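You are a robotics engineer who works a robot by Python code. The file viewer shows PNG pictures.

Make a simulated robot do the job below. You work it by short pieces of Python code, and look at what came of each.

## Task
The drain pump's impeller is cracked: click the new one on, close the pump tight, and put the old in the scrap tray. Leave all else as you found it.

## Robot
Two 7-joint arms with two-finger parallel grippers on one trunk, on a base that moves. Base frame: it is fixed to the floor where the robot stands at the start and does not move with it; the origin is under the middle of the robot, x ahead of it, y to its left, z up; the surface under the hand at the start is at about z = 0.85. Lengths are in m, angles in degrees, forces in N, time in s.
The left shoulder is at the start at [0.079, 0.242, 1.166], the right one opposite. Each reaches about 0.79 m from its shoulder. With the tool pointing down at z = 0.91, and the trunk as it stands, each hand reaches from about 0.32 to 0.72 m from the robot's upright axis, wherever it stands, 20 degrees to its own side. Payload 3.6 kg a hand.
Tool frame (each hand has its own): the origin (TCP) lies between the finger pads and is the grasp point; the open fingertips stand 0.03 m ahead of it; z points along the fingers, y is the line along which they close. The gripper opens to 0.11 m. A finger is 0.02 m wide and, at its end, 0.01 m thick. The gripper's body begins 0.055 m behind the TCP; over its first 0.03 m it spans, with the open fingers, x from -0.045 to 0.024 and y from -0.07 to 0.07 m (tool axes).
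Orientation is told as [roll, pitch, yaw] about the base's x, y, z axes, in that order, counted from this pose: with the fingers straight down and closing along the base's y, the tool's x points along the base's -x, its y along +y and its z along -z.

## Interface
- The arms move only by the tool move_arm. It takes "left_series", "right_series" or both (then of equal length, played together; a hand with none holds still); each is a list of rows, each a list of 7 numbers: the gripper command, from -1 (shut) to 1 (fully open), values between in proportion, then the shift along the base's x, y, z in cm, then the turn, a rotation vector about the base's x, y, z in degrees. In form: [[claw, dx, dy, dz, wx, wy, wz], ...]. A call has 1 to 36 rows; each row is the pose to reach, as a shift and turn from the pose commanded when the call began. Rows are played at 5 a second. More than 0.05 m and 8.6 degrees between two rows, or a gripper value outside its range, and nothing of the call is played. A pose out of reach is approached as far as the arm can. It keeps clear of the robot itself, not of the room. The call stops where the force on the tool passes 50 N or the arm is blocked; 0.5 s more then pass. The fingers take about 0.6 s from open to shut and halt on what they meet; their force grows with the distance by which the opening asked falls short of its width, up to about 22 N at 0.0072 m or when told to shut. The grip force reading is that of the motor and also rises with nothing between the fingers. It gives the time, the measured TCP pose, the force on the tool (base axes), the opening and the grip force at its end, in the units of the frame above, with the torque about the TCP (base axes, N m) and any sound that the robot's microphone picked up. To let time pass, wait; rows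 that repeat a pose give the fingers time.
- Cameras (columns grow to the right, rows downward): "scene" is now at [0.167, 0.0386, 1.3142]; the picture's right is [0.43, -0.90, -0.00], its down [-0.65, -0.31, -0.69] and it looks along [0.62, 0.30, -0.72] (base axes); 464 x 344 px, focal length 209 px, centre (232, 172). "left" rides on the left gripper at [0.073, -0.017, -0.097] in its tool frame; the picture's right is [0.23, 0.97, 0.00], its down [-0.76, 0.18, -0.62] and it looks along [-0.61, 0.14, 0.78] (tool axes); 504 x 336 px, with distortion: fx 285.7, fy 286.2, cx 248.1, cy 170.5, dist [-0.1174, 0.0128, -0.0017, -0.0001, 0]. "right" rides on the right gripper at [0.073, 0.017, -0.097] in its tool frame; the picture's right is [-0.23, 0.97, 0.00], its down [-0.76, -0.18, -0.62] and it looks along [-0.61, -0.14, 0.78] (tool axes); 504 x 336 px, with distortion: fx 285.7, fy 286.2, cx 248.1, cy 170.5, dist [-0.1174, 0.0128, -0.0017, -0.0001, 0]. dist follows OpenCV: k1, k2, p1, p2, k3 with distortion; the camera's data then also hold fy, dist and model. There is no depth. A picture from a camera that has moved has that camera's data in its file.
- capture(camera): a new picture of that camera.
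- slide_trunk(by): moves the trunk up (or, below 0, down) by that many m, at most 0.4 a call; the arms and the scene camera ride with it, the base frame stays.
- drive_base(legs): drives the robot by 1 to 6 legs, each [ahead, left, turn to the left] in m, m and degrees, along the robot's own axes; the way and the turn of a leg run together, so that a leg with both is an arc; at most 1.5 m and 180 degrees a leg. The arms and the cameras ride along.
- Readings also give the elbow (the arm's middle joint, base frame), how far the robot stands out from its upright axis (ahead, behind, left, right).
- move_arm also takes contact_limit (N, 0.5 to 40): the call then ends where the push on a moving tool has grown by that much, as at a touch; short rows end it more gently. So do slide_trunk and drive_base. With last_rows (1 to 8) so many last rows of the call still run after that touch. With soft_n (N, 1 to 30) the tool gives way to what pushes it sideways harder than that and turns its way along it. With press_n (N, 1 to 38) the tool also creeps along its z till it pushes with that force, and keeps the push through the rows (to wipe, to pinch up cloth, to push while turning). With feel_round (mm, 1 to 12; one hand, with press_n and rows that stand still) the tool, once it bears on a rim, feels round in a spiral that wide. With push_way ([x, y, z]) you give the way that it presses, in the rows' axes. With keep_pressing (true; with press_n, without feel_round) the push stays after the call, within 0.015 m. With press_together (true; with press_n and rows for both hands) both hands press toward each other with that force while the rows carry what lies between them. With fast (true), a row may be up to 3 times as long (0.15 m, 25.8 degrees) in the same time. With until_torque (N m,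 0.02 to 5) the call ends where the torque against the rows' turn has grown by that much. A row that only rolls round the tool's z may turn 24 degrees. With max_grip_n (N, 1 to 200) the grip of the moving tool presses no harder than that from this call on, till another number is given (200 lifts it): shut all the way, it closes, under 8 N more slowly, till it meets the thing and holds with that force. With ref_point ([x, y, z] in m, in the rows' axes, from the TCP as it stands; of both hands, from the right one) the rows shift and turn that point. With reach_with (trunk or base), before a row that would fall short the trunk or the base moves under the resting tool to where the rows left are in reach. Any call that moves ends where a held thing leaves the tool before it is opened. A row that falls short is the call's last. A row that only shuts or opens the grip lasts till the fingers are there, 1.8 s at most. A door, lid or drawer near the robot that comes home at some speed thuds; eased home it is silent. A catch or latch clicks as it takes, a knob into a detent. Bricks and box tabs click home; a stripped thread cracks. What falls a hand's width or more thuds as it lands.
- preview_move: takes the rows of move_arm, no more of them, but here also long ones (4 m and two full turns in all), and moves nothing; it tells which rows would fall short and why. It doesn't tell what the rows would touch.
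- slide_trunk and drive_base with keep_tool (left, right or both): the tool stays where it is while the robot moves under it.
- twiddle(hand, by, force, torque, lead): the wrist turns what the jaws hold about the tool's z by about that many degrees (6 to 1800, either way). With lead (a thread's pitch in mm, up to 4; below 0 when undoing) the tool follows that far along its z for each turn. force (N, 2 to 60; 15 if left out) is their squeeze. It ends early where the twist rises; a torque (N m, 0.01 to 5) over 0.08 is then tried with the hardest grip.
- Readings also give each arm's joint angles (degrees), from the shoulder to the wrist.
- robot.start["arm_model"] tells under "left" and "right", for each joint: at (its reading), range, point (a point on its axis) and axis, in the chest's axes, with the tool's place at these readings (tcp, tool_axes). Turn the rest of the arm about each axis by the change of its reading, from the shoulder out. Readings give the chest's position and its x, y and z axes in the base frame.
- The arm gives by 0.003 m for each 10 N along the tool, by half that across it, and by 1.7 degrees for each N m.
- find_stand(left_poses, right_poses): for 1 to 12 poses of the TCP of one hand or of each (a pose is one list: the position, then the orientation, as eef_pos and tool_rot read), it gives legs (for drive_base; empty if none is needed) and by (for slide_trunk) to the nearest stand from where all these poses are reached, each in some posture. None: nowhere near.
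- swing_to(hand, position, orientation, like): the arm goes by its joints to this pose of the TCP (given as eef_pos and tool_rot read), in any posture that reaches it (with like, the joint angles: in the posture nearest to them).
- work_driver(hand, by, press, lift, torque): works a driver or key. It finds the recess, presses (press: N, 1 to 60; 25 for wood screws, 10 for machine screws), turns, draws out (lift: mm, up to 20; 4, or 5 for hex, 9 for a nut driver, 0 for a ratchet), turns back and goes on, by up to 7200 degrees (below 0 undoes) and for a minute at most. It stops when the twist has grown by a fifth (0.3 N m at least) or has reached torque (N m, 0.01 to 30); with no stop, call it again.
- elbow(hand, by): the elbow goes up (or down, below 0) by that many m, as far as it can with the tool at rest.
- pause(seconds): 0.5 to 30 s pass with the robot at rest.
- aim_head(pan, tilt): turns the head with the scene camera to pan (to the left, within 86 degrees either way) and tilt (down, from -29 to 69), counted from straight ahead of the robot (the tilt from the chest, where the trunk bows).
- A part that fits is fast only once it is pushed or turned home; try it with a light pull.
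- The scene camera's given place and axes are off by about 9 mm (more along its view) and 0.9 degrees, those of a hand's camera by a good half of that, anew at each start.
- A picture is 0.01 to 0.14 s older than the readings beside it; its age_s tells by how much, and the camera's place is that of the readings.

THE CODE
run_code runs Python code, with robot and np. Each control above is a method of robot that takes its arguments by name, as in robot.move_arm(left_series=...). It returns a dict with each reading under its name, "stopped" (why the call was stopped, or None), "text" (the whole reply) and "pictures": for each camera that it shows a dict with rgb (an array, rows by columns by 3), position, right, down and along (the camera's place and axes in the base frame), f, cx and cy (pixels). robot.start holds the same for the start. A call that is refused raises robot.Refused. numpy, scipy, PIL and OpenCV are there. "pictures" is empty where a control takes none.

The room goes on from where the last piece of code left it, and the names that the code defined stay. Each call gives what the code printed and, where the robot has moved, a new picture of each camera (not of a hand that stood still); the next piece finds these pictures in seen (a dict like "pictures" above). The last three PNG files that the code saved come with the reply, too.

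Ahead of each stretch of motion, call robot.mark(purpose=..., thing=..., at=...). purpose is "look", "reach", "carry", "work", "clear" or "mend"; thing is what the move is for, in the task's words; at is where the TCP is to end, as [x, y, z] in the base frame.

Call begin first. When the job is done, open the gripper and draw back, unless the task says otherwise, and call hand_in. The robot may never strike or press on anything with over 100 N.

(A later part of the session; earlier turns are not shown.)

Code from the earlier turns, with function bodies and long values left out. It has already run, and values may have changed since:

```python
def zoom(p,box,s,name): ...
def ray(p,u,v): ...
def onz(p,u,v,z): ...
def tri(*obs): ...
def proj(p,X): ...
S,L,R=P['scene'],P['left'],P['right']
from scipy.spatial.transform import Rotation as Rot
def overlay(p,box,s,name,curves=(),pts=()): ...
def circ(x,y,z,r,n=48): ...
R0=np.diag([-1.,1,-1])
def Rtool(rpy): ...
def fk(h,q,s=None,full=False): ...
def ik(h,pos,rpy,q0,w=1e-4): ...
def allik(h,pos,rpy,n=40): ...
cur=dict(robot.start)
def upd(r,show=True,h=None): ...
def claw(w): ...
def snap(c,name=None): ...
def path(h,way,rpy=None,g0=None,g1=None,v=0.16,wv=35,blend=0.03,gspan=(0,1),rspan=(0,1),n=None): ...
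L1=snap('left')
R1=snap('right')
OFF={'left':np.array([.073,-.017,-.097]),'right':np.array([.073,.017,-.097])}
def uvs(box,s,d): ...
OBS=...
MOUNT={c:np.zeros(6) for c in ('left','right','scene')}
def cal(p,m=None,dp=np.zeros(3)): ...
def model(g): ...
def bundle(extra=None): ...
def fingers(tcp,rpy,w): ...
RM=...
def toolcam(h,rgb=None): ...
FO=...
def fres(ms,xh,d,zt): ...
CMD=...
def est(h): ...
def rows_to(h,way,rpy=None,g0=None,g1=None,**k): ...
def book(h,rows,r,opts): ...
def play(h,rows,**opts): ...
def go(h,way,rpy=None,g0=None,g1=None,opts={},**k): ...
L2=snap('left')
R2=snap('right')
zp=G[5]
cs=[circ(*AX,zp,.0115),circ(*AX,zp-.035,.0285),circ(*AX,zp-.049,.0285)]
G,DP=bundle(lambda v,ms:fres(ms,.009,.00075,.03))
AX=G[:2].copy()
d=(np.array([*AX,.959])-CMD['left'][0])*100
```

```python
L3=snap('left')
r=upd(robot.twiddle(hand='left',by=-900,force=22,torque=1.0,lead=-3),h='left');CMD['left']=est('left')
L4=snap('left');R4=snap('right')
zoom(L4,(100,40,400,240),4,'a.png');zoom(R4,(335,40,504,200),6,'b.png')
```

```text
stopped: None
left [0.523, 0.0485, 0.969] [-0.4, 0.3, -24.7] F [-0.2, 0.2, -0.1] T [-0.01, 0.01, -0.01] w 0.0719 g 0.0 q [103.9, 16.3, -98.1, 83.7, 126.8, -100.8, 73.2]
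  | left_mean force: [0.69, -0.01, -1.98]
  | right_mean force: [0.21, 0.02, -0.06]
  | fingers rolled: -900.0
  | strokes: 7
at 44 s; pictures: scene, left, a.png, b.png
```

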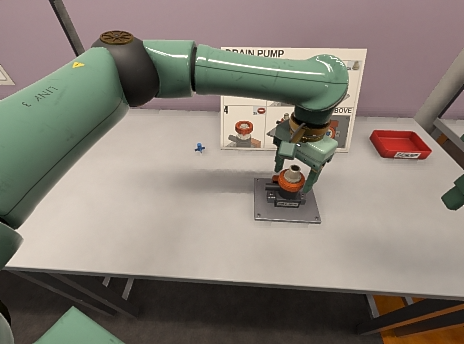

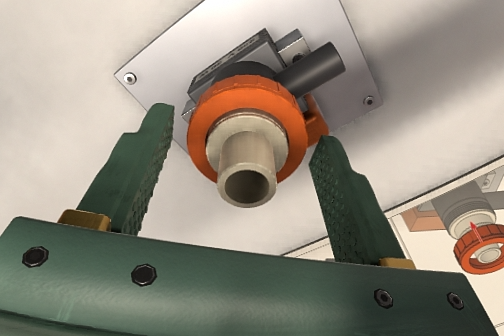

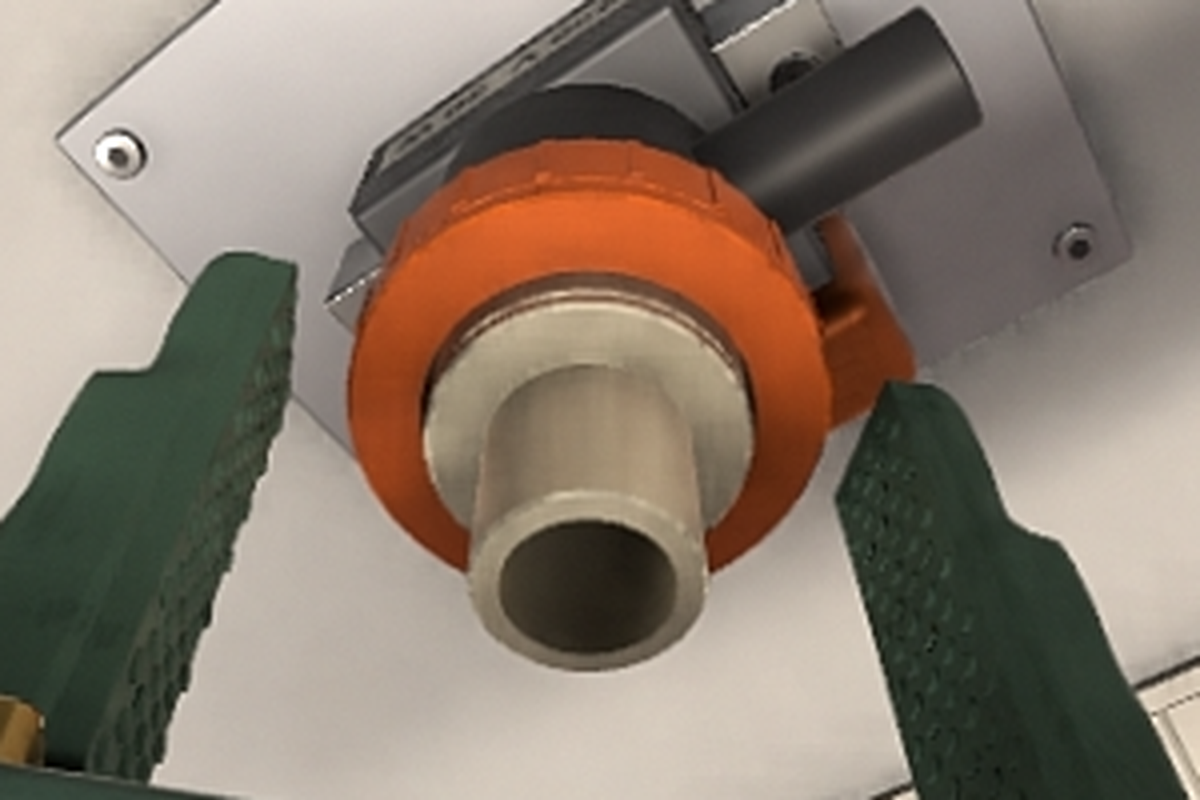

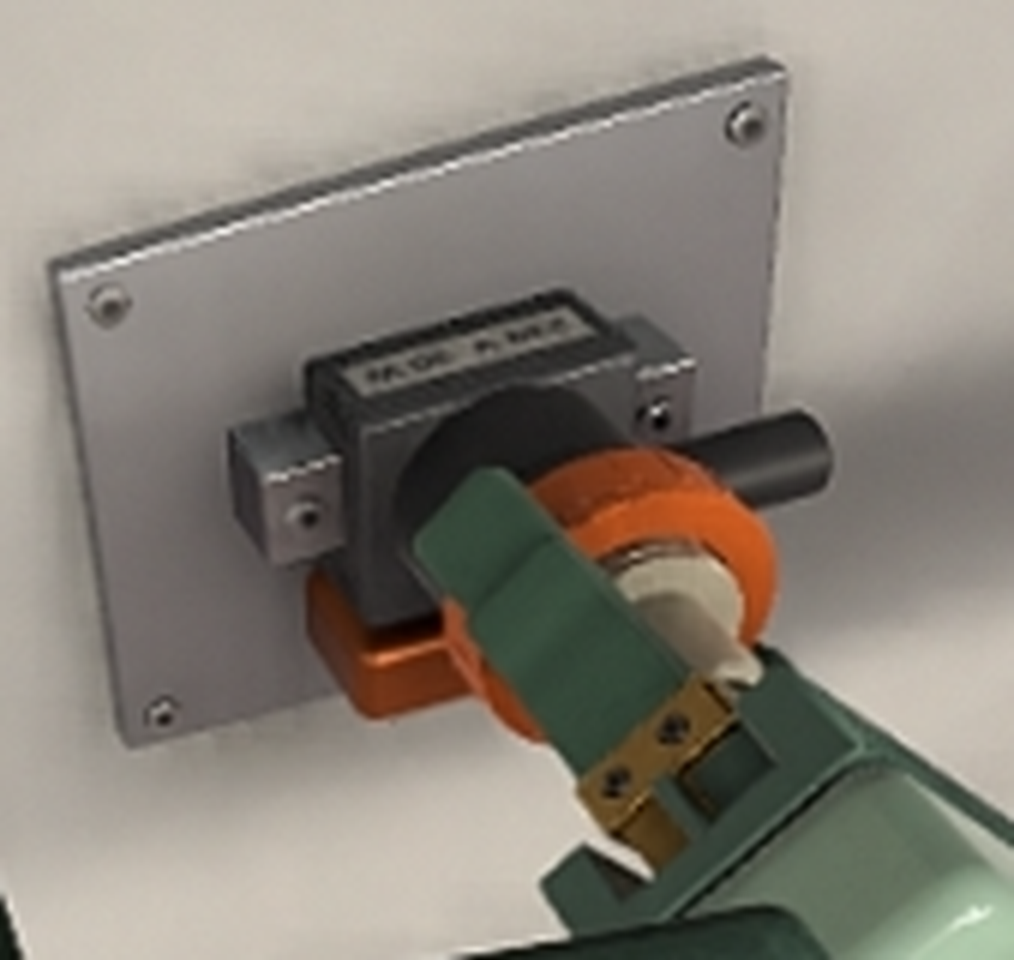

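```python
def oncyl(p,uv,r,c=None):
    c=AX if c is None else c
    o,d=ray(cal(p),*uv);a=d[:2]@d[:2];b=2*d[:2]@(o[:2]-c);k=(o[:2]-c)@(o[:2]-c)-r*r
    t=(-b-np.sqrt(b*b-4*a*k))/2/a;return o+t*d
def U(box,s,x,y): return np.array(box[:2])+np.array([x,y])/s-.5
for p,s,pts in ((L2,5,[(745,370),(745,268),(745,197),(745,442)]),(L4,4,[(590,271),(590,193),(590,139),(590,304)])):
    print([oncyl(p,U((100,40),s,*q),r)[2].round(4) for q,r in zip(pts,(.0195,.0285,.029,.018))])
```

```text
[np.float64(0.9423), np.float64(0.9418), np.float64(0.9269), np.float64(0.952)]
[np.float64(0.9458), np.float64(0.9459), np.float64(0.9305), np.float64(0.9508)]
at 44 s; pictures: none, as the robot has not moved
```

```python
print(CMD['left'])
robot.mark(purpose='work',thing="pump's ring nut",at=[*map(float,AX),.967])
go('left',[[*AX,.9645]],[0,0,-25],claw(.072),claw(.045),n=3)
r=upd(robot.twiddle(hand='left',by=-900,force=22,torque=1.0,lead=-2),h='left');CMD['left']=est('left');print(CMD['left'])
L5=snap('left');R5=snap('right')
zoom(L5,(100,40,400,240),4,'a.png');zoom(R5,(335,40,504,200),6,'b.png')
```

```text
(array([0.5231, 0.0488, 0.9693]), array([ -0.4,   0.3, -24.7]))
stopped: None
left [0.5248, 0.0474, 0.969] [-0.3, -0.4, -24.6] F [2.3, 1.1, 10.8] T [0.01, 0.02, 0.02] w 0.0567 g 21.7 q [103.8, 16.4, -98.1, 84.2, 125.9, -100.2, 73.4]
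  | left joints allow a turn about the tool's z of: [270.0, -130.0]
  cmd [0.5225 0.0485 0.9645] [  0.   0. -25.] fk [0.523  0.0477 0.9691]
stopped: it has come off its thread and is still held
left [0.524, 0.0476, 0.9743] [0.0, 0.3, 85.3] F [0.6, 0.3, -0.2] T [0.01, 0.0, -0.04] w 0.0566 g 22.1 q [118.9, 11.6, -119.1, 84.1, 136.5, -81.0, 171.5]
  | fingers rolled: -290.0
  | strokes: 3
(array([0.5235, 0.0476, 0.9745]), array([ 0. ,  0.3, 85.3]))
at 57 s; pictures: scene, left, a.png, b.png
```

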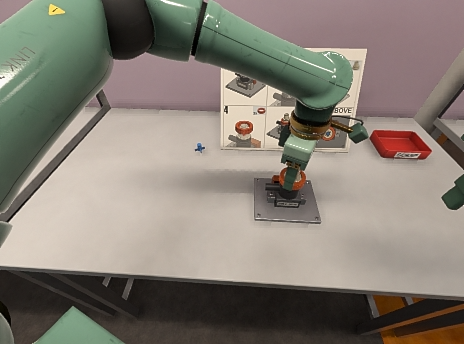

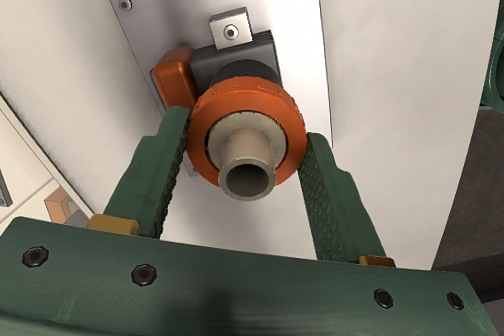

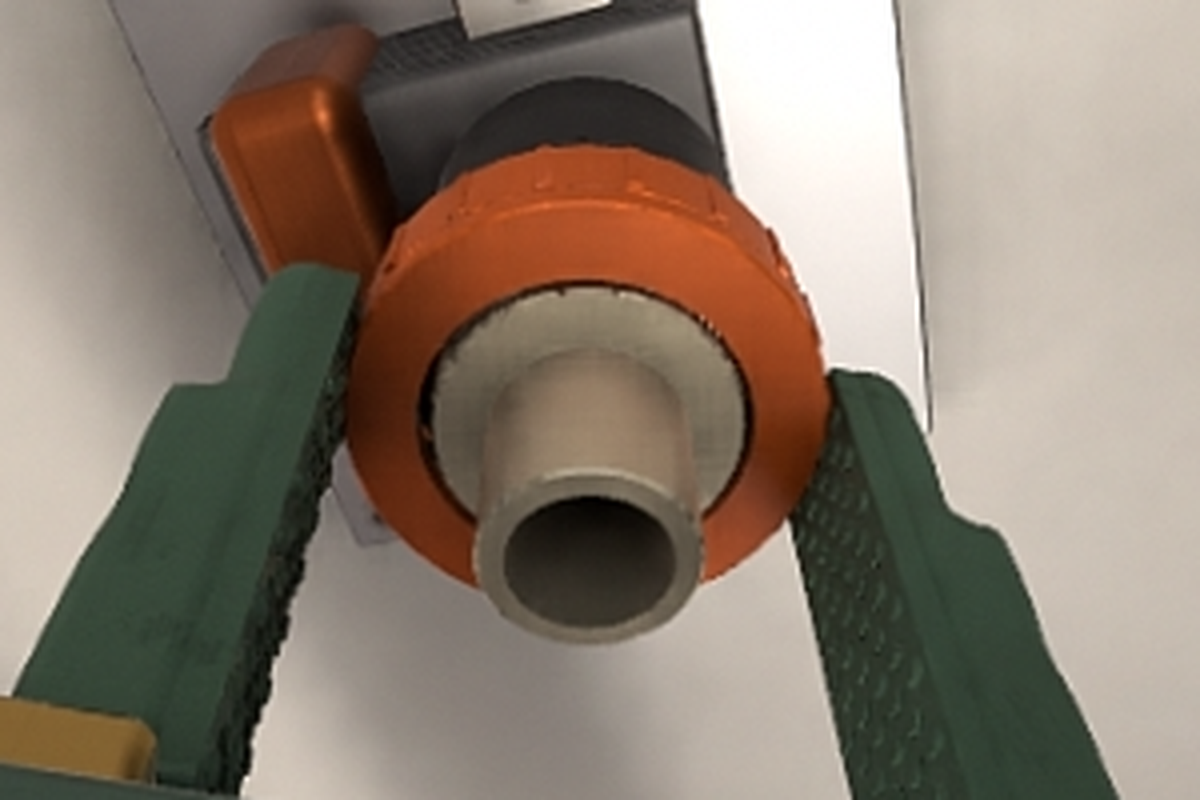

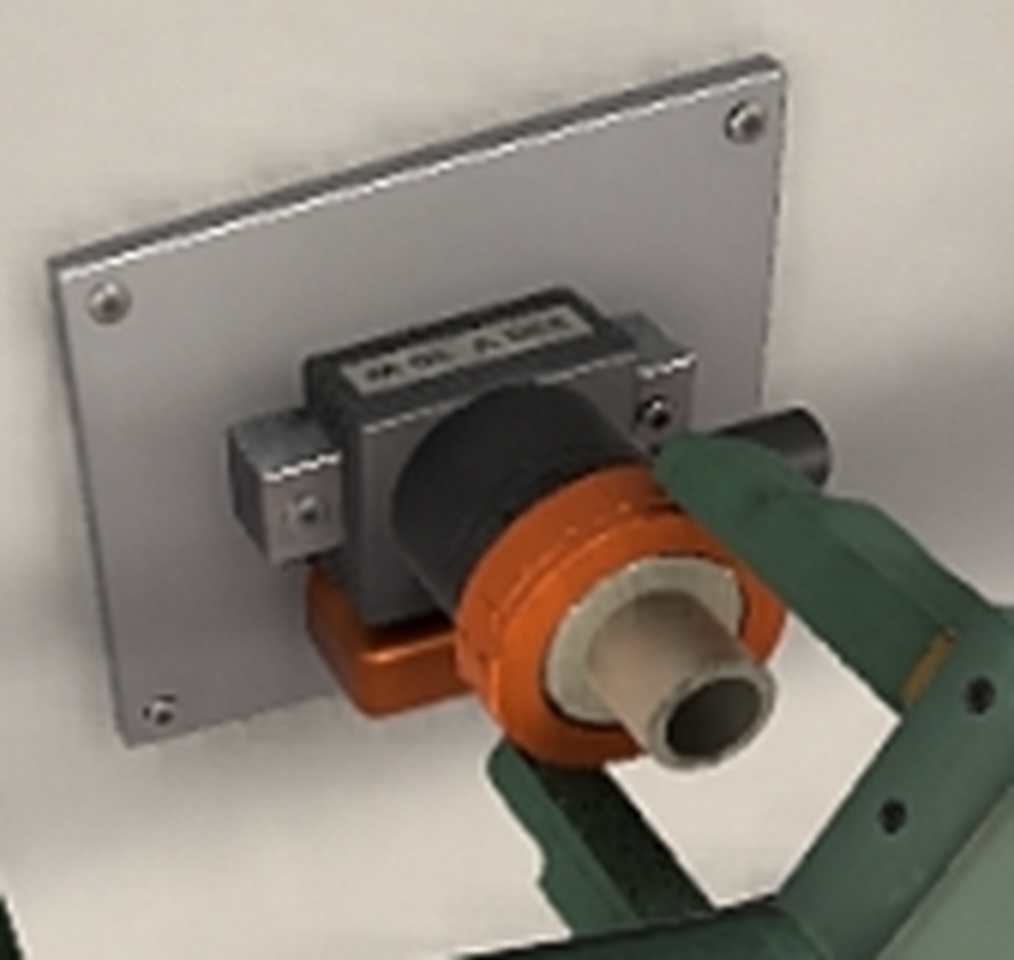

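```python
RING=np.array([.425,.18]);COV=np.array([.51,.215])
robot.mark(purpose='carry',thing="pump's ring nut",at=[.425,.18,.889])
p=CMD['left'][0]
go('left',[[p[0]-.0005,p[1]+.0005,1.04],[*RING,1.02],[*RING,.898]],[0,0,0],None,-1,blend=.02,rspan=(.1,.9),v=.12)
L6=snap('left');R6=snap('right')
zoom(L6,(100,40,400,240),3,'a.png');zoom(R6,(335,40,504,200),6,'b.png')
```

```text
stopped: None
left [0.4243, 0.1805, 0.898] [0.0, -0.2, 0.1] F [0.6, 0.3, -1.1] T [0.01, -0.01, 0.0] w 0.0566 g 22.3 q [102.3, 44.0, -109.1, 118.0, 109.3, -87.9, 100.5]
  | left joints allow a turn about the tool's z of: [280.0, -80.0]
  cmd [0.425 0.18  0.898] [ 0.  0. -0.] fk [0.4244 0.1803 0.8986]
at 61 s; pictures: scene, left, a.png, b.png
```

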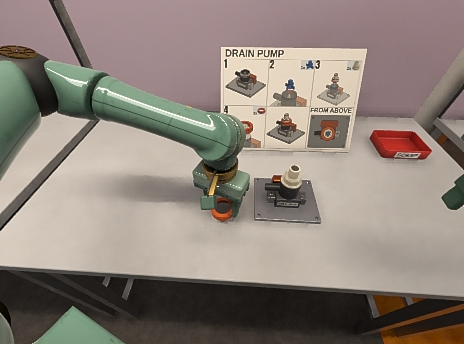

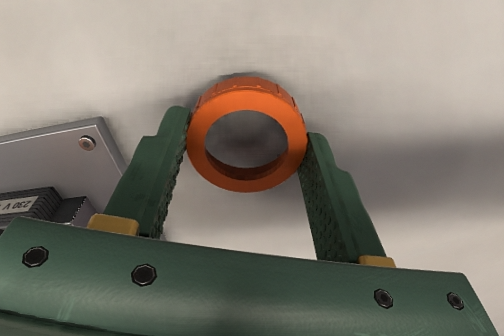

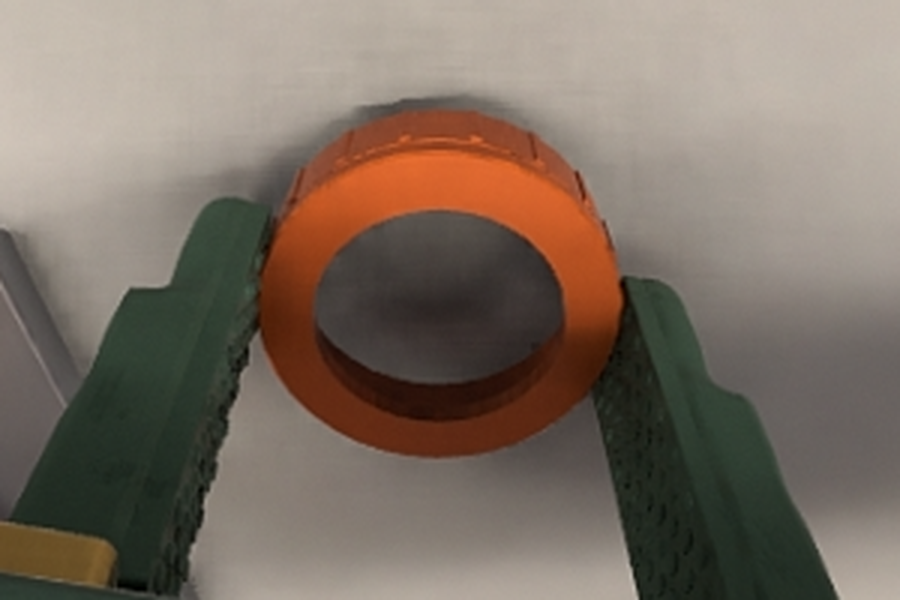

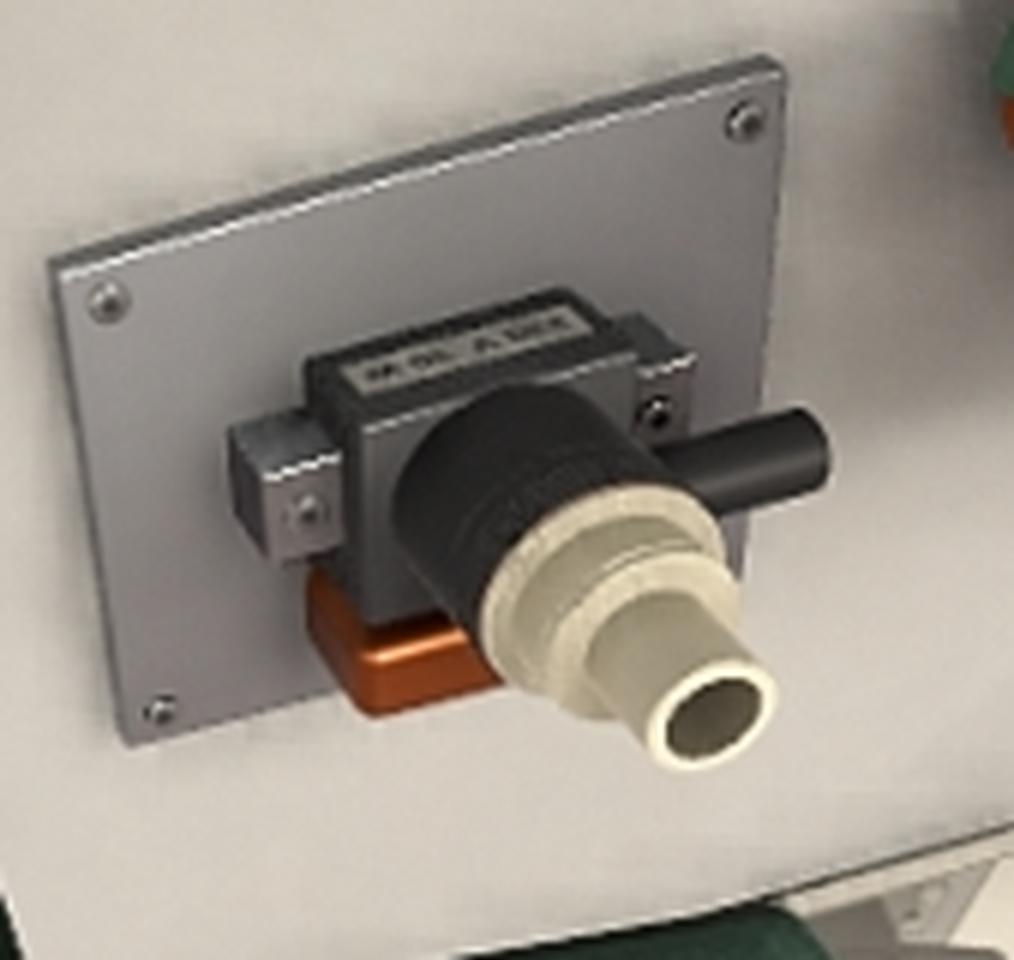

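```python
def touch(h,mm,g=-1,lim=3,step=1.5,**o):
    n=int(np.ceil(mm/step));return play(h,[[g,0,0,-mm/10*(i+1)/n,0,0,0] for i in range(n)],contact_limit=lim,**o)
touch('left',14)
```

```text
stopped: stopped in row 10 (left hand): the force on the tool changed by as much as was asked; the commanded pose now lies on the row's line, as far along as the tool got
left [0.4244, 0.1806, 0.8868] [-0.1, -0.2, 0.1] F [0.3, 1.1, 1.4] T [-0.03, 0.06, -0.02] w 0.0566 g 22.0 q [100.7, 43.8, -109.3, 117.2, 107.4, -86.9, 99.9]
  | left joints allow a turn about the tool's z of: [280.0, -80.0]
  | stopped in row 10 (left hand): the force on the tool changed by as much as was asked; the commanded pose now lies on the row's line, as far along as the tool got
  cmd [0.4249 0.1807 0.8872] [-0.1 -0.2  0.1] fk [0.4253 0.1808 0.8876]
at 63 s; pictures: scene, left
```

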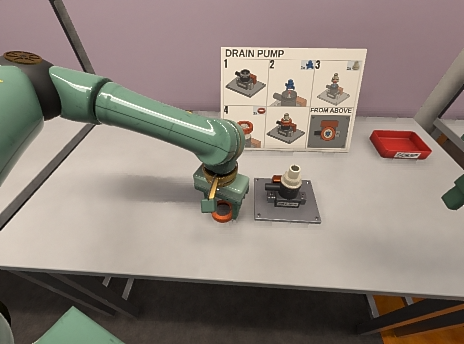

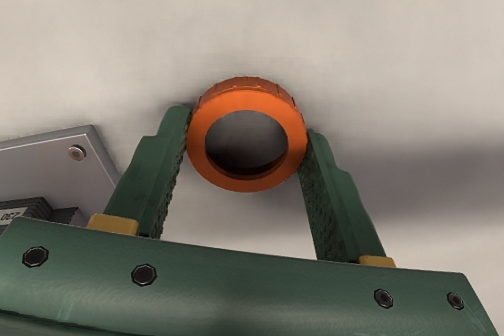

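```python
CMD['left']=(np.array([.425,.18,.8868]),np.zeros(3))
robot.mark(purpose='clear',thing="pump's ring nut",at=[.425,.18,.887])
play('left',[[claw(.072),0,0,0,0,0,0]])
L7=snap('left')
robot.mark(purpose='reach',thing="pump's cover",at=[*map(float,AX),.985])
go('left',[[*RING,.96],[*(AX*.6+RING*.4),1.035],[*AX,1.035],[*AX,.985]],[0,0,0],claw(.072),claw(.04),gspan=(.2,.7),blend=.025,v=.13)
L8=snap('left')
overlay(cal(L8),(100,20,400,220),4,'a.png',[circ(*AX,G[5],.0115),circ(*AX,.938,.022)])
```

```text
stopped: None
left [0.4244, 0.1802, 0.8867] [-0.1, -0.1, 0.1] F [-0.7, 0.1, 0.7] T [-0.02, 0.0, 0.01] w 0.0716 g 0.0 q [100.7, 43.7, -109.3, 117.2, 107.5, -86.9, 100.0]
  | left_mean force: [0.08, 0.05, 0.49]
  | right_mean force: [-0.22, -0.11, -0.03]
  | left joints allow a turn about the tool's z of: [280.0, -80.0]
  cmd [0.425  0.18   0.8868] [0. 0. 0.] fk [0.425  0.1801 0.8876]
stopped: None
left [0.5228, 0.0479, 0.986] [0.1, 0.0, 0.2] F [-0.5, 0.0, -0.6] T [-0.02, -0.02, 0.0] w 0.0397 g 0.1 q [110.0, 15.5, -103.7, 84.2, 130.6, -96.5, 96.0]
  | left joints allow a turn about the tool's z of: [300.0, -110.0]
  cmd [0.5225 0.0485 0.985 ] [0. 0. 0.] fk [0.5228 0.0479 0.9862]
at 67 s; pictures: scene, left, a.png
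```

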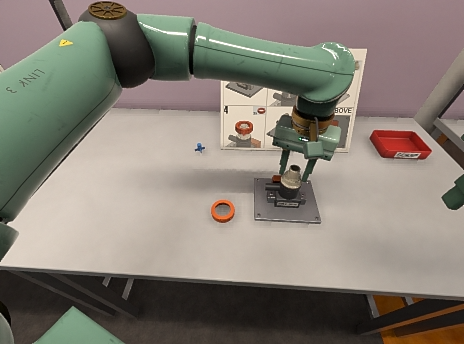

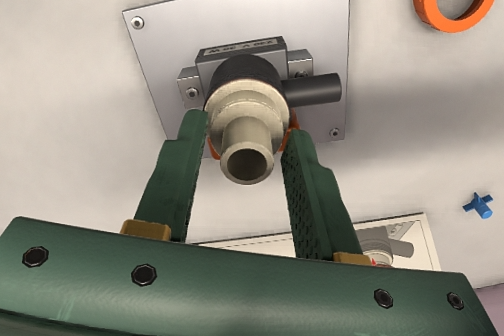

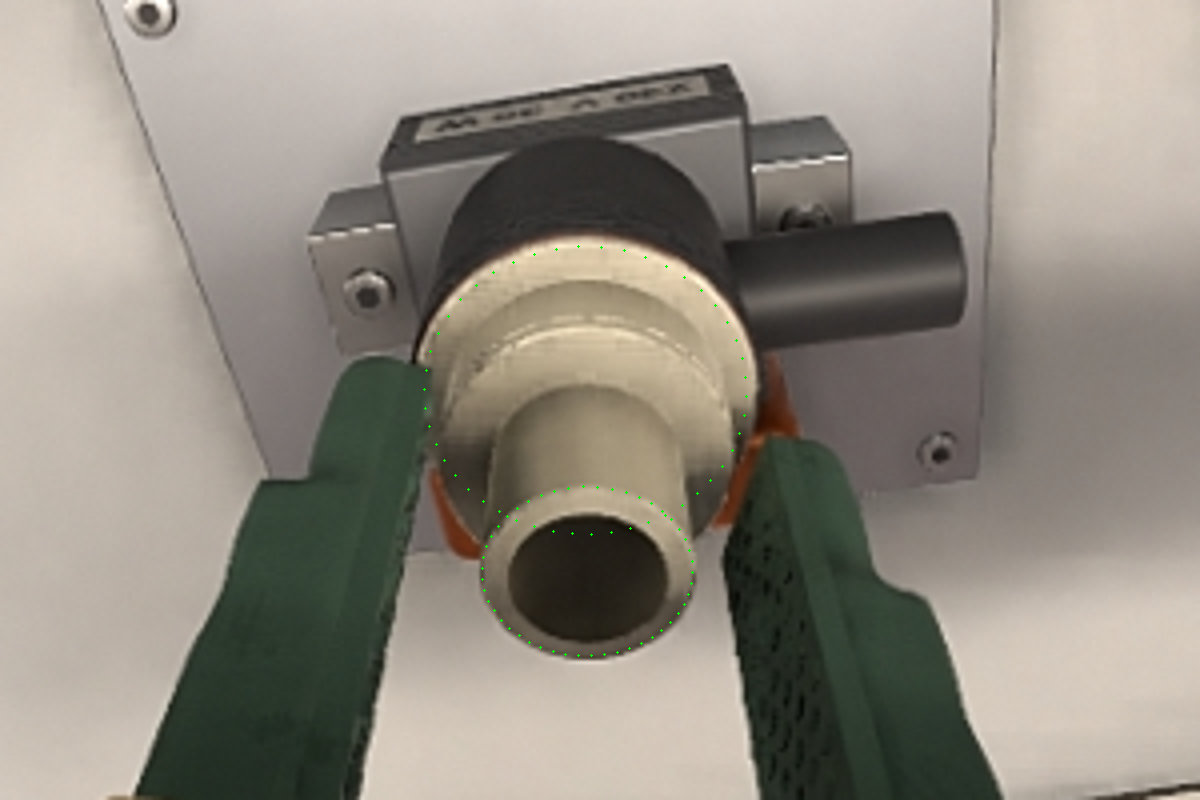

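```python
robot.mark(purpose='carry',thing="pump's cover",at=[.51,.215,.905])
play('left',[[-1,0,0,0,0,0,0]])
L9=snap('left')
go('left',[[*AX,1.035]],None,None,-1,v=.05)
L10=snap('left');R10=snap('right')
zoom(L10,(100,0,400,200),4,'a.png');zoom(R10,(370,70,504,220),8,'b.png')
```

```text
stopped: None
left [0.5226, 0.0484, 0.986] [0.1, 0.0, 0.2] F [-0.3, 0.2, 0.5] T [-0.01, 0.01, -0.01] w 0.0229 g 21.5 q [110.0, 15.6, -103.7, 84.3, 130.6, -96.5, 96.0]
  | left_mean force: [0.15, 0.07, 0.29]
  | right_mean force: [0.0, -0.42, -0.09]
  | left joints allow a turn about the tool's z of: [300.0, -110.0]
  cmd [0.5225 0.0485 0.985 ] [0. 0. 0.] fk [0.5226 0.0485 0.9862]
stopped: None
left [0.5229, 0.047, 1.0339] [0.1, 0.0, 0.2] F [-0.8, 0.3, -0.5] T [0.02, -0.03, 0.01] w 0.0229 g 21.5 q [115.4, 15.3, -102.5, 83.2, 137.7, -101.3, 96.9]
  | left joints allow a turn about the tool's z of: [310.0, -100.0]
  cmd [0.5225 0.0485 1.035 ] [0. 0. 0.] fk [0.5221 0.0474 1.0355]
at 69 s; pictures: scene, left, a.png, b.png
```

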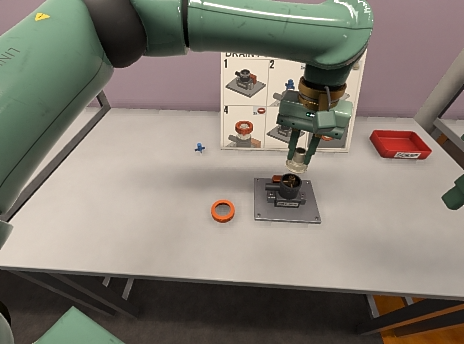

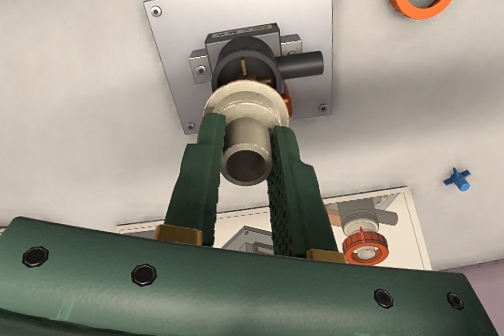

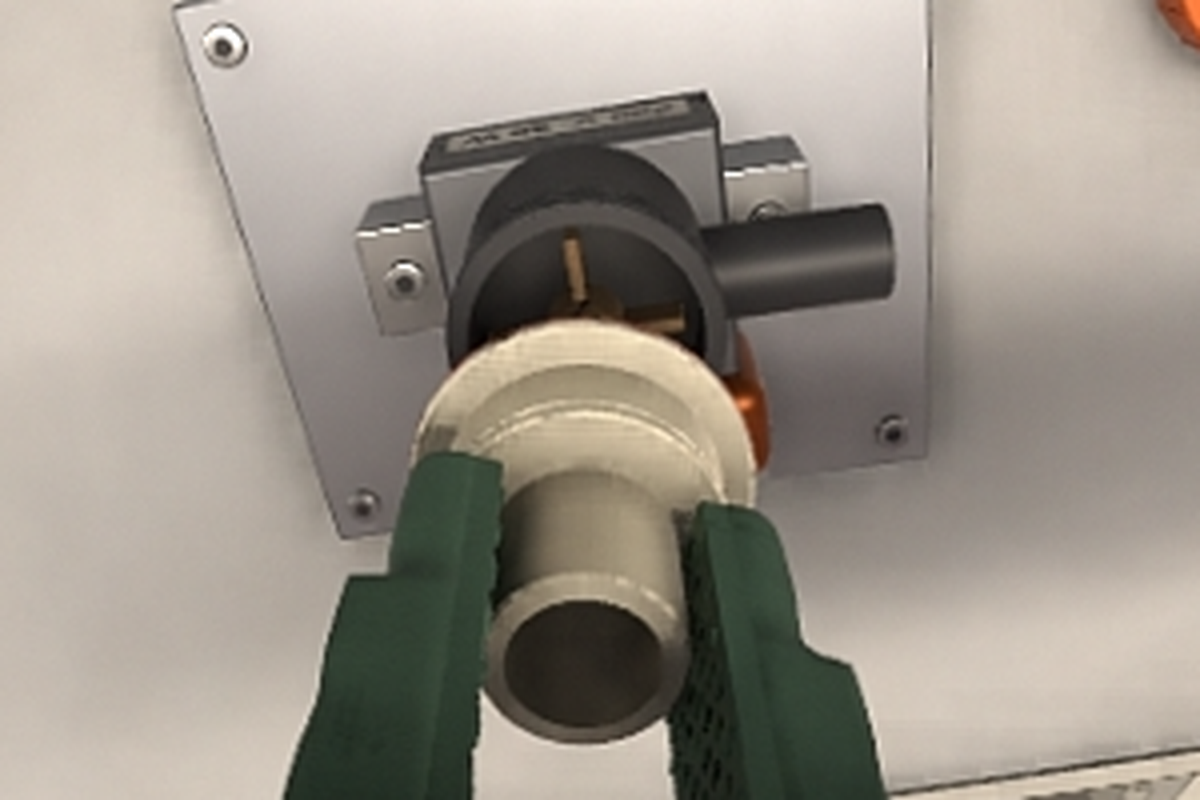

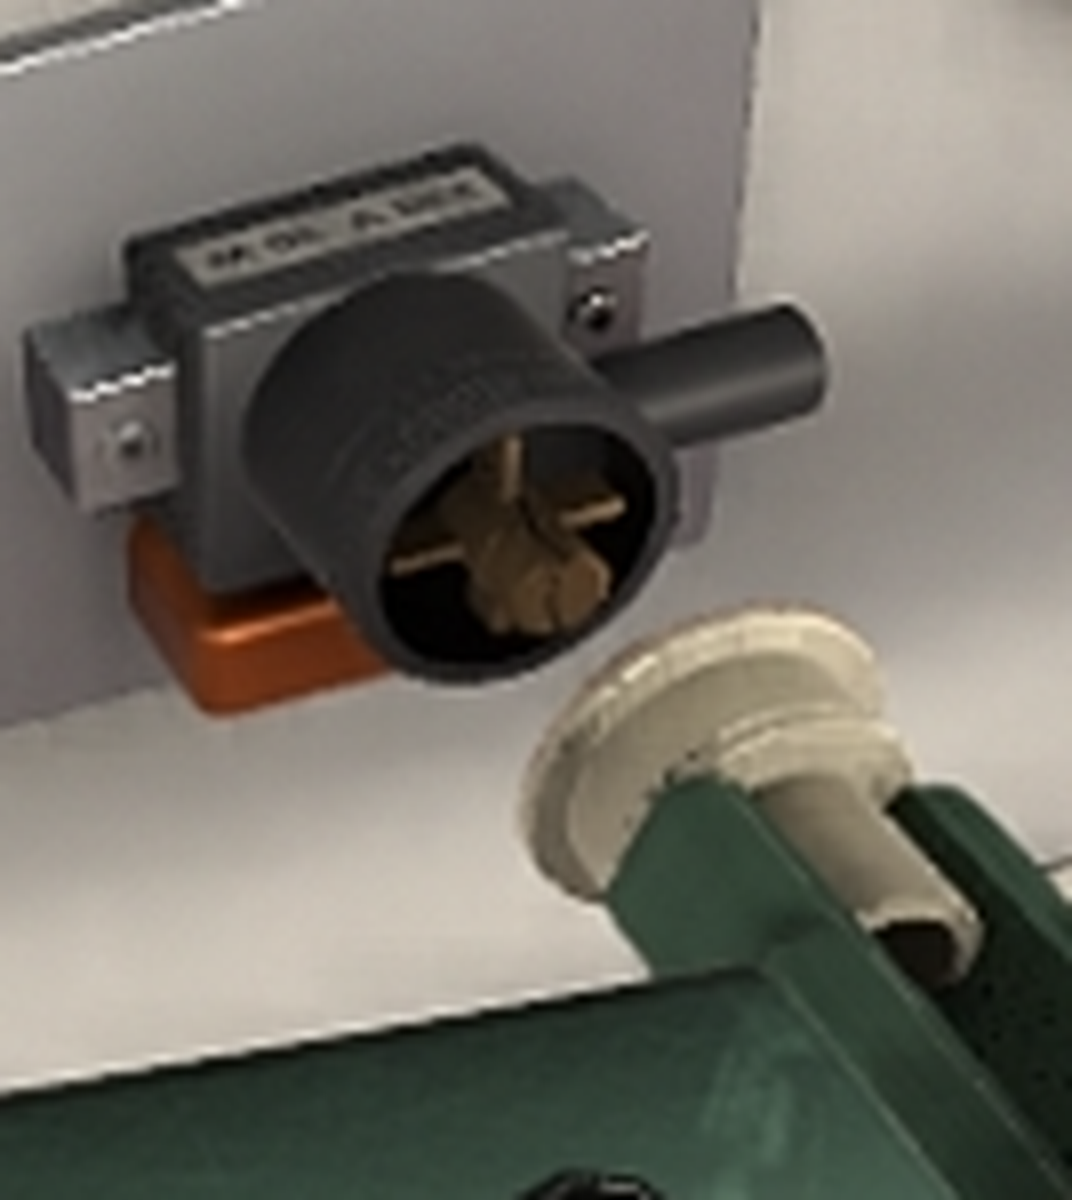

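```python
S10=snap('scene')
go('left',[[*COV,1.02],[*COV,.918]],None,None,-1,blend=.05,v=.13)
touch('left',22)
R11=snap('right');S11=snap('scene');L11=snap('left')
zoom(S10,(270,140,330,210),14,'a.png')
print('hub top',tri((cal(R10),*U((370,70),8,560,594)),(cal(S10),290.5,180.5)))
def onaxis(p,uv,c=None):
    c=AX if c is None else c
    o,d=ray(cal(p),*uv);t=(c-o[:2])@d[:2]/(d[:2]@d[:2]);return o+t*d
print(onaxis(R10,U((370,70),8,560,594)),onaxis(R10,U((370,70),8,520,545)))
print('new',tri((cal(L),*U((234,147),20,402,492)),(cal(L10),464.5,185.5),(cal(L8),486.5,213.5)))
overlay(cal(R11),(400,100,470,170),14,'b.png',[circ(*AX,.936,.0235),circ(*AX,.936,.0197),circ(*AX,.948,.0065),circ(*AX,.932,.017)])
zoom(L10,(435,155,485,205),16,'c.png')
```

```text
stopped: None
left [0.51, 0.2149, 0.9177] [0.1, 0.0, 0.2] F [-0.1, -0.2, 1.3] T [0.03, -0.02, 0.01] w 0.0229 g 22.2 q [102.3, 42.2, -104.9, 98.4, 117.6, -91.9, 83.4]
  | left joints allow a turn about the tool's z of: [270.0, -110.0]
  cmd [0.51  0.215 0.918] [0. 0. 0.] fk [0.51   0.2149 0.9184]
stopped: stopped in row 13 (left hand): the force on the tool changed by as much as was asked; the commanded pose now lies on the row's line, as far along as the tool got
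left [0.5108, 0.2146, 0.9025] [0.1, 0.0, 0.2] F [-0.1, 0.1, 1.6] T [-0.01, -0.02, 0.02] w 0.0229 g 22.1 q [100.4, 41.9, -105.0, 97.7, 115.5, -90.3, 82.7]
  | left joints allow a turn about the tool's z of: [270.0, -110.0]
  | stopped in row 13 (left hand): the force on the tool changed by as much as was asked; the commanded pose now lies on the row's line, as far along as the tool got
  cmd [0.5105 0.2147 0.9031] [0.1 0.  0.2] fk [0.5102 0.2148 0.9037]
hub top (array([0.5226, 0.0502, 0.9413]), [0.0038, 0.0038])
[0.523  0.0482 0.9475] [0.5226 0.0485 0.9351]
new (array([0.6104, 0.3603, 0.8705]), [0.0009, 0.0017, 0.001])
at 75 s; pictures: scene, left, a.png, b.png, c.png
```

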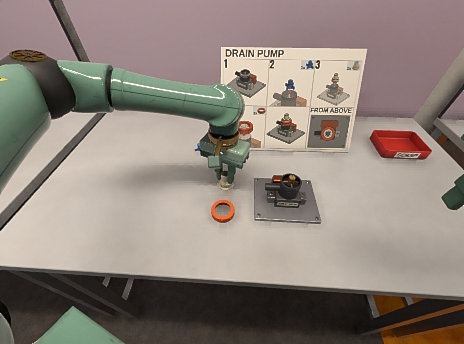

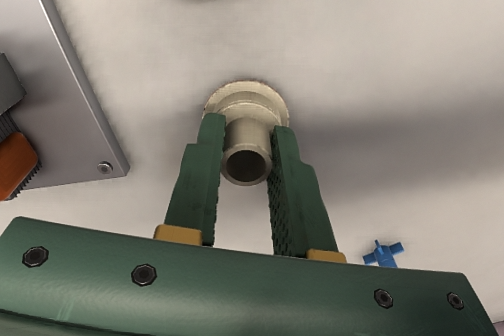

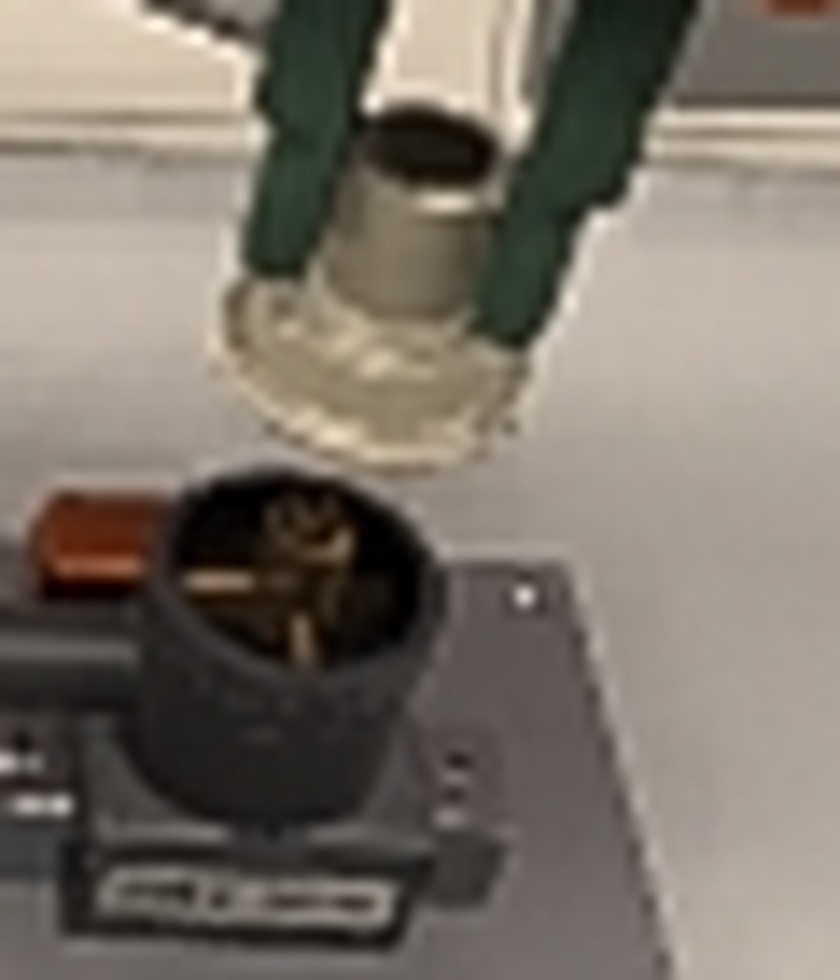

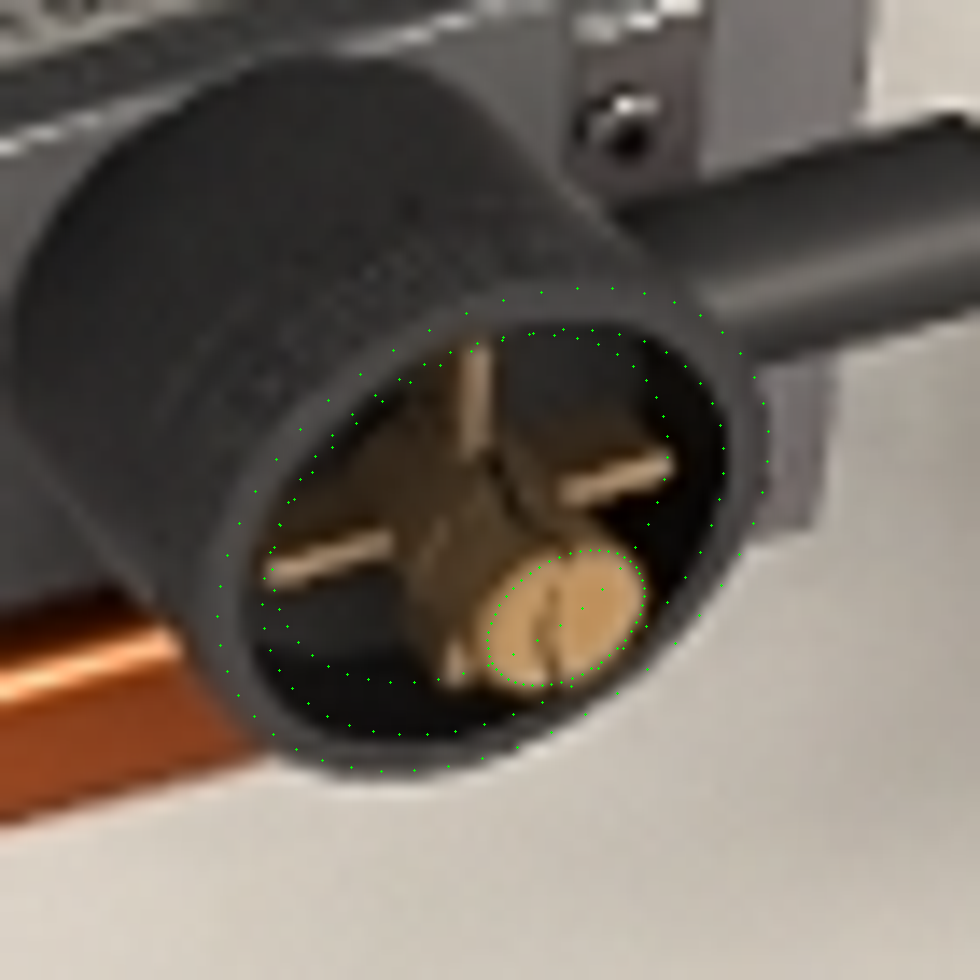

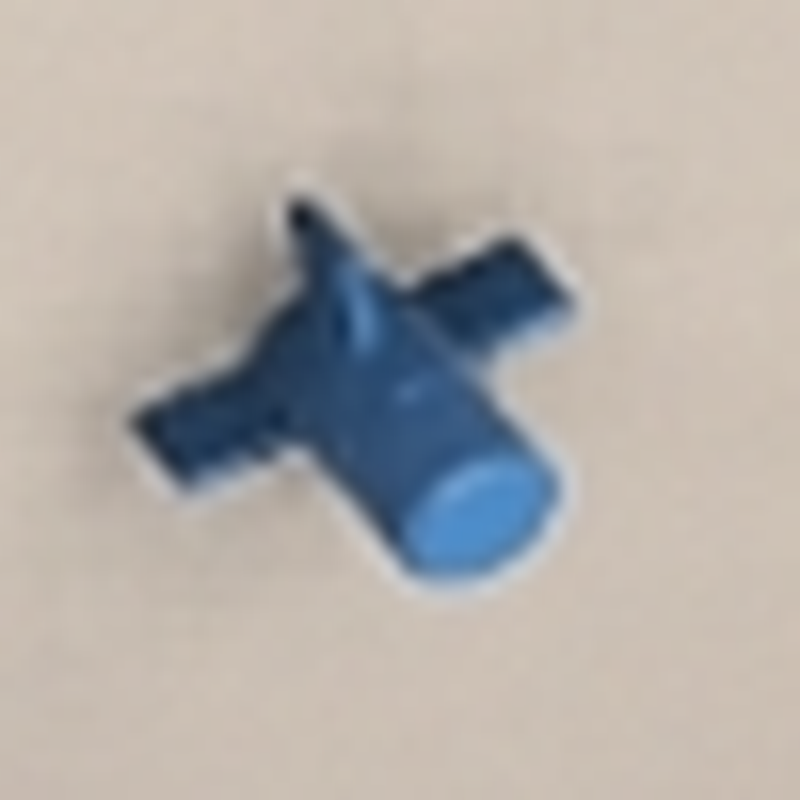

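```python
c0=onz(cal(L10),409,186,.85);c1=onz(cal(L1),458,81,.85);c2=onz(cal(S),220.5,149,.85);print(c0,c1,c2,'right end',onz(cal(L1),218.5,227,.85))
fv=np.array([np.cos(G[2]),np.sin(G[2]),0]);lv=np.array([-fv[1],fv[0],0])
for p,uv in ((L10,(431,269)),(L,(222,247))):
    o,d=ray(cal(p),*uv);print('edge',o+d*((c0-o)@lv)/(d@lv))
print('new base',onz(cal(L10),*U((435,155),16,322,325),.85),onz(cal(L),*U((234,147),20,398,355),.85))
for z in (.872,.875,.878): print(z,onz(cal(L),*U((234,147),20,402,492),z),onz(cal(L10),*U((435,155),16,478,512),z))
print(robot.preview_move(right_series=rows_to('right',[[*AX,1.04],[*AX,.968]],[0,0,0],None,claw(.03)))['text'])
zoom(L11,(350,225,420,285),12,'a.png')
```

```text
[0.6401 0.2992 0.85  ] [0.6409 0.298  0.85  ] [0.6419 0.2985 0.85  ] right end [ 0.8025 -0.0878  0.85  ]
edge [0.6905 0.3192 0.945 ]
edge [0.7094 0.3266 0.9676]
new base [0.6083 0.3545 0.85  ] [0.6117 0.3609 0.85  ]
0.872 [0.6102 0.3604 0.872 ] [0.6095 0.3569 0.872 ]
0.875 [0.6079 0.3597 0.875 ] [0.6076 0.353  0.875 ]
0.878 [0.6056 0.3591 0.878 ] [0.6057 0.3491 0.878 ]
every row is in reach
at 75 s; pictures: scene, a.png
```

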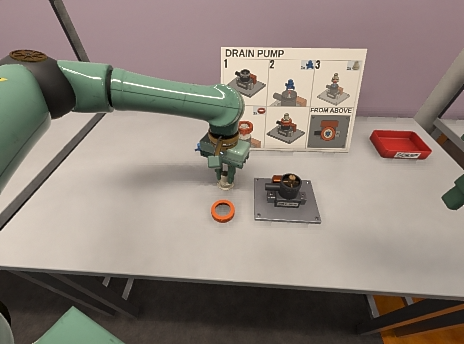

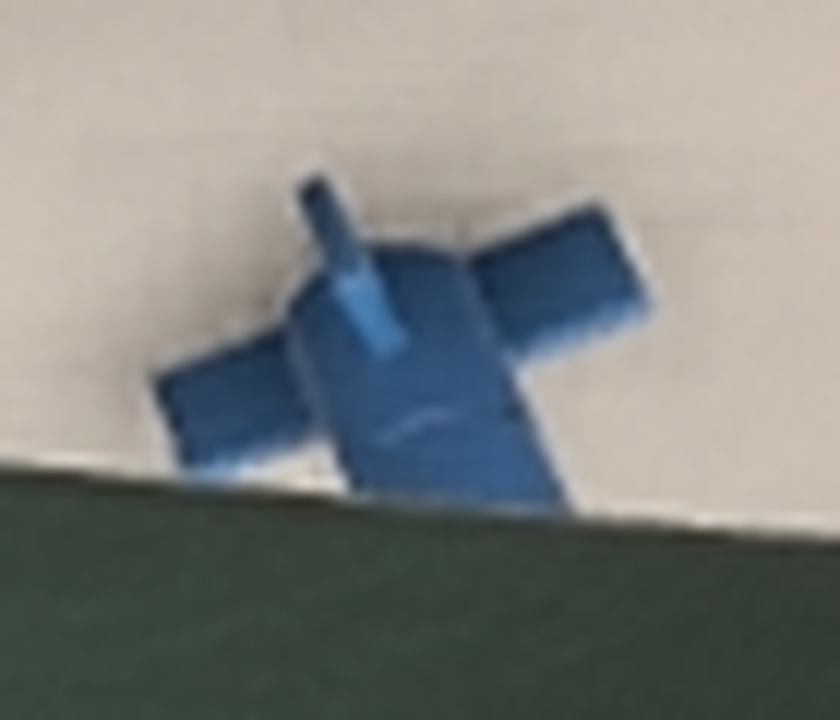

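```python
CMD['left']=(np.array([.51,.215,.9028]),np.zeros(3))
robot.mark(purpose='clear',thing="pump's cover",at=[.51,.215,.903])
play('left',[[claw(.036),0,0,0,0,0,0]])
L12=snap('left')
NEW=np.array([.608,.355])
robot.mark(purpose='reach',thing='new impeller',at=[.608,.355,.935])
go('left',[[*COV,.965],[*NEW,.965],[*NEW,.935]],[0,0,0],None,claw(.036),blend=.025,v=.13)
L13=snap('left')
robot.mark(purpose='reach',thing='old impeller',at=[*map(float,AX),.968])
go('right',[[*AX,1.05],[*AX,.995]],[0,0,0],None,claw(.03),blend=.04,v=.13)
R13=snap('right')
overlay(cal(L13),(180,20,320,160),7,'a.png',[circ(*NEW,.874,.0065),circ(*NEW,.85,.017)])
overlay(cal(R13),(180,20,320,160),7,'b.png',[circ(*AX,.936,.0235),circ(*AX,.936,.0197),circ(*AX,.9475,.0065),circ(*AX,.932,.017)])
```

```text
stopped: None
left [0.5105, 0.215, 0.9022] [0.1, 0.0, 0.2] F [-0.4, -0.3, -0.2] T [0.03, 0.02, -0.01] w 0.0356 g 0.0 q [100.4, 42.0, -105.0, 97.8, 115.4, -90.3, 82.7]
  | left_mean force: [-0.08, 0.18, 0.5]
  | right_mean force: [0.01, -0.08, -0.1]
  | left joints allow a turn about the tool's z of: [270.0, -110.0]
  cmd [0.51   0.215  0.9028] [0. 0. 0.] fk [0.5103 0.2153 0.9036]
stopped: None
left [0.6065, 0.3549, 0.9352] [0.1, 0.1, 0.1] F [0.8, -0.6, -0.3] T [0.03, -0.01, 0.0] w 0.0356 g 0.0 q [99.0, 41.9, -98.3, 62.9, 124.0, -99.0, 51.3]
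  | left joints allow a turn about the tool's z of: [230.0, -140.0]
  cmd [0.608 0.355 0.935] [0. 0. 0.] fk [0.6071 0.3547 0.9357]
stopped: None
right [0.5214, 0.0476, 0.996] [0.0, -0.1, 0.1] F [-0.1, 0.5, -0.5] T [0.02, -0.01, 0.0] w 0.0296 g 0.2 q [107.3, -0.9, -98.6, 68.5, -111.4, 102.4, -143.7]
  | right joints allow a turn about the tool's z of: [330.0, -30.0]
  cmd [0.5225 0.0485 0.995 ] [ 0.  0. -0.] fk [0.5208 0.0484 0.9966]
at 81 s; pictures: scene, right, left, a.png, b.png
```

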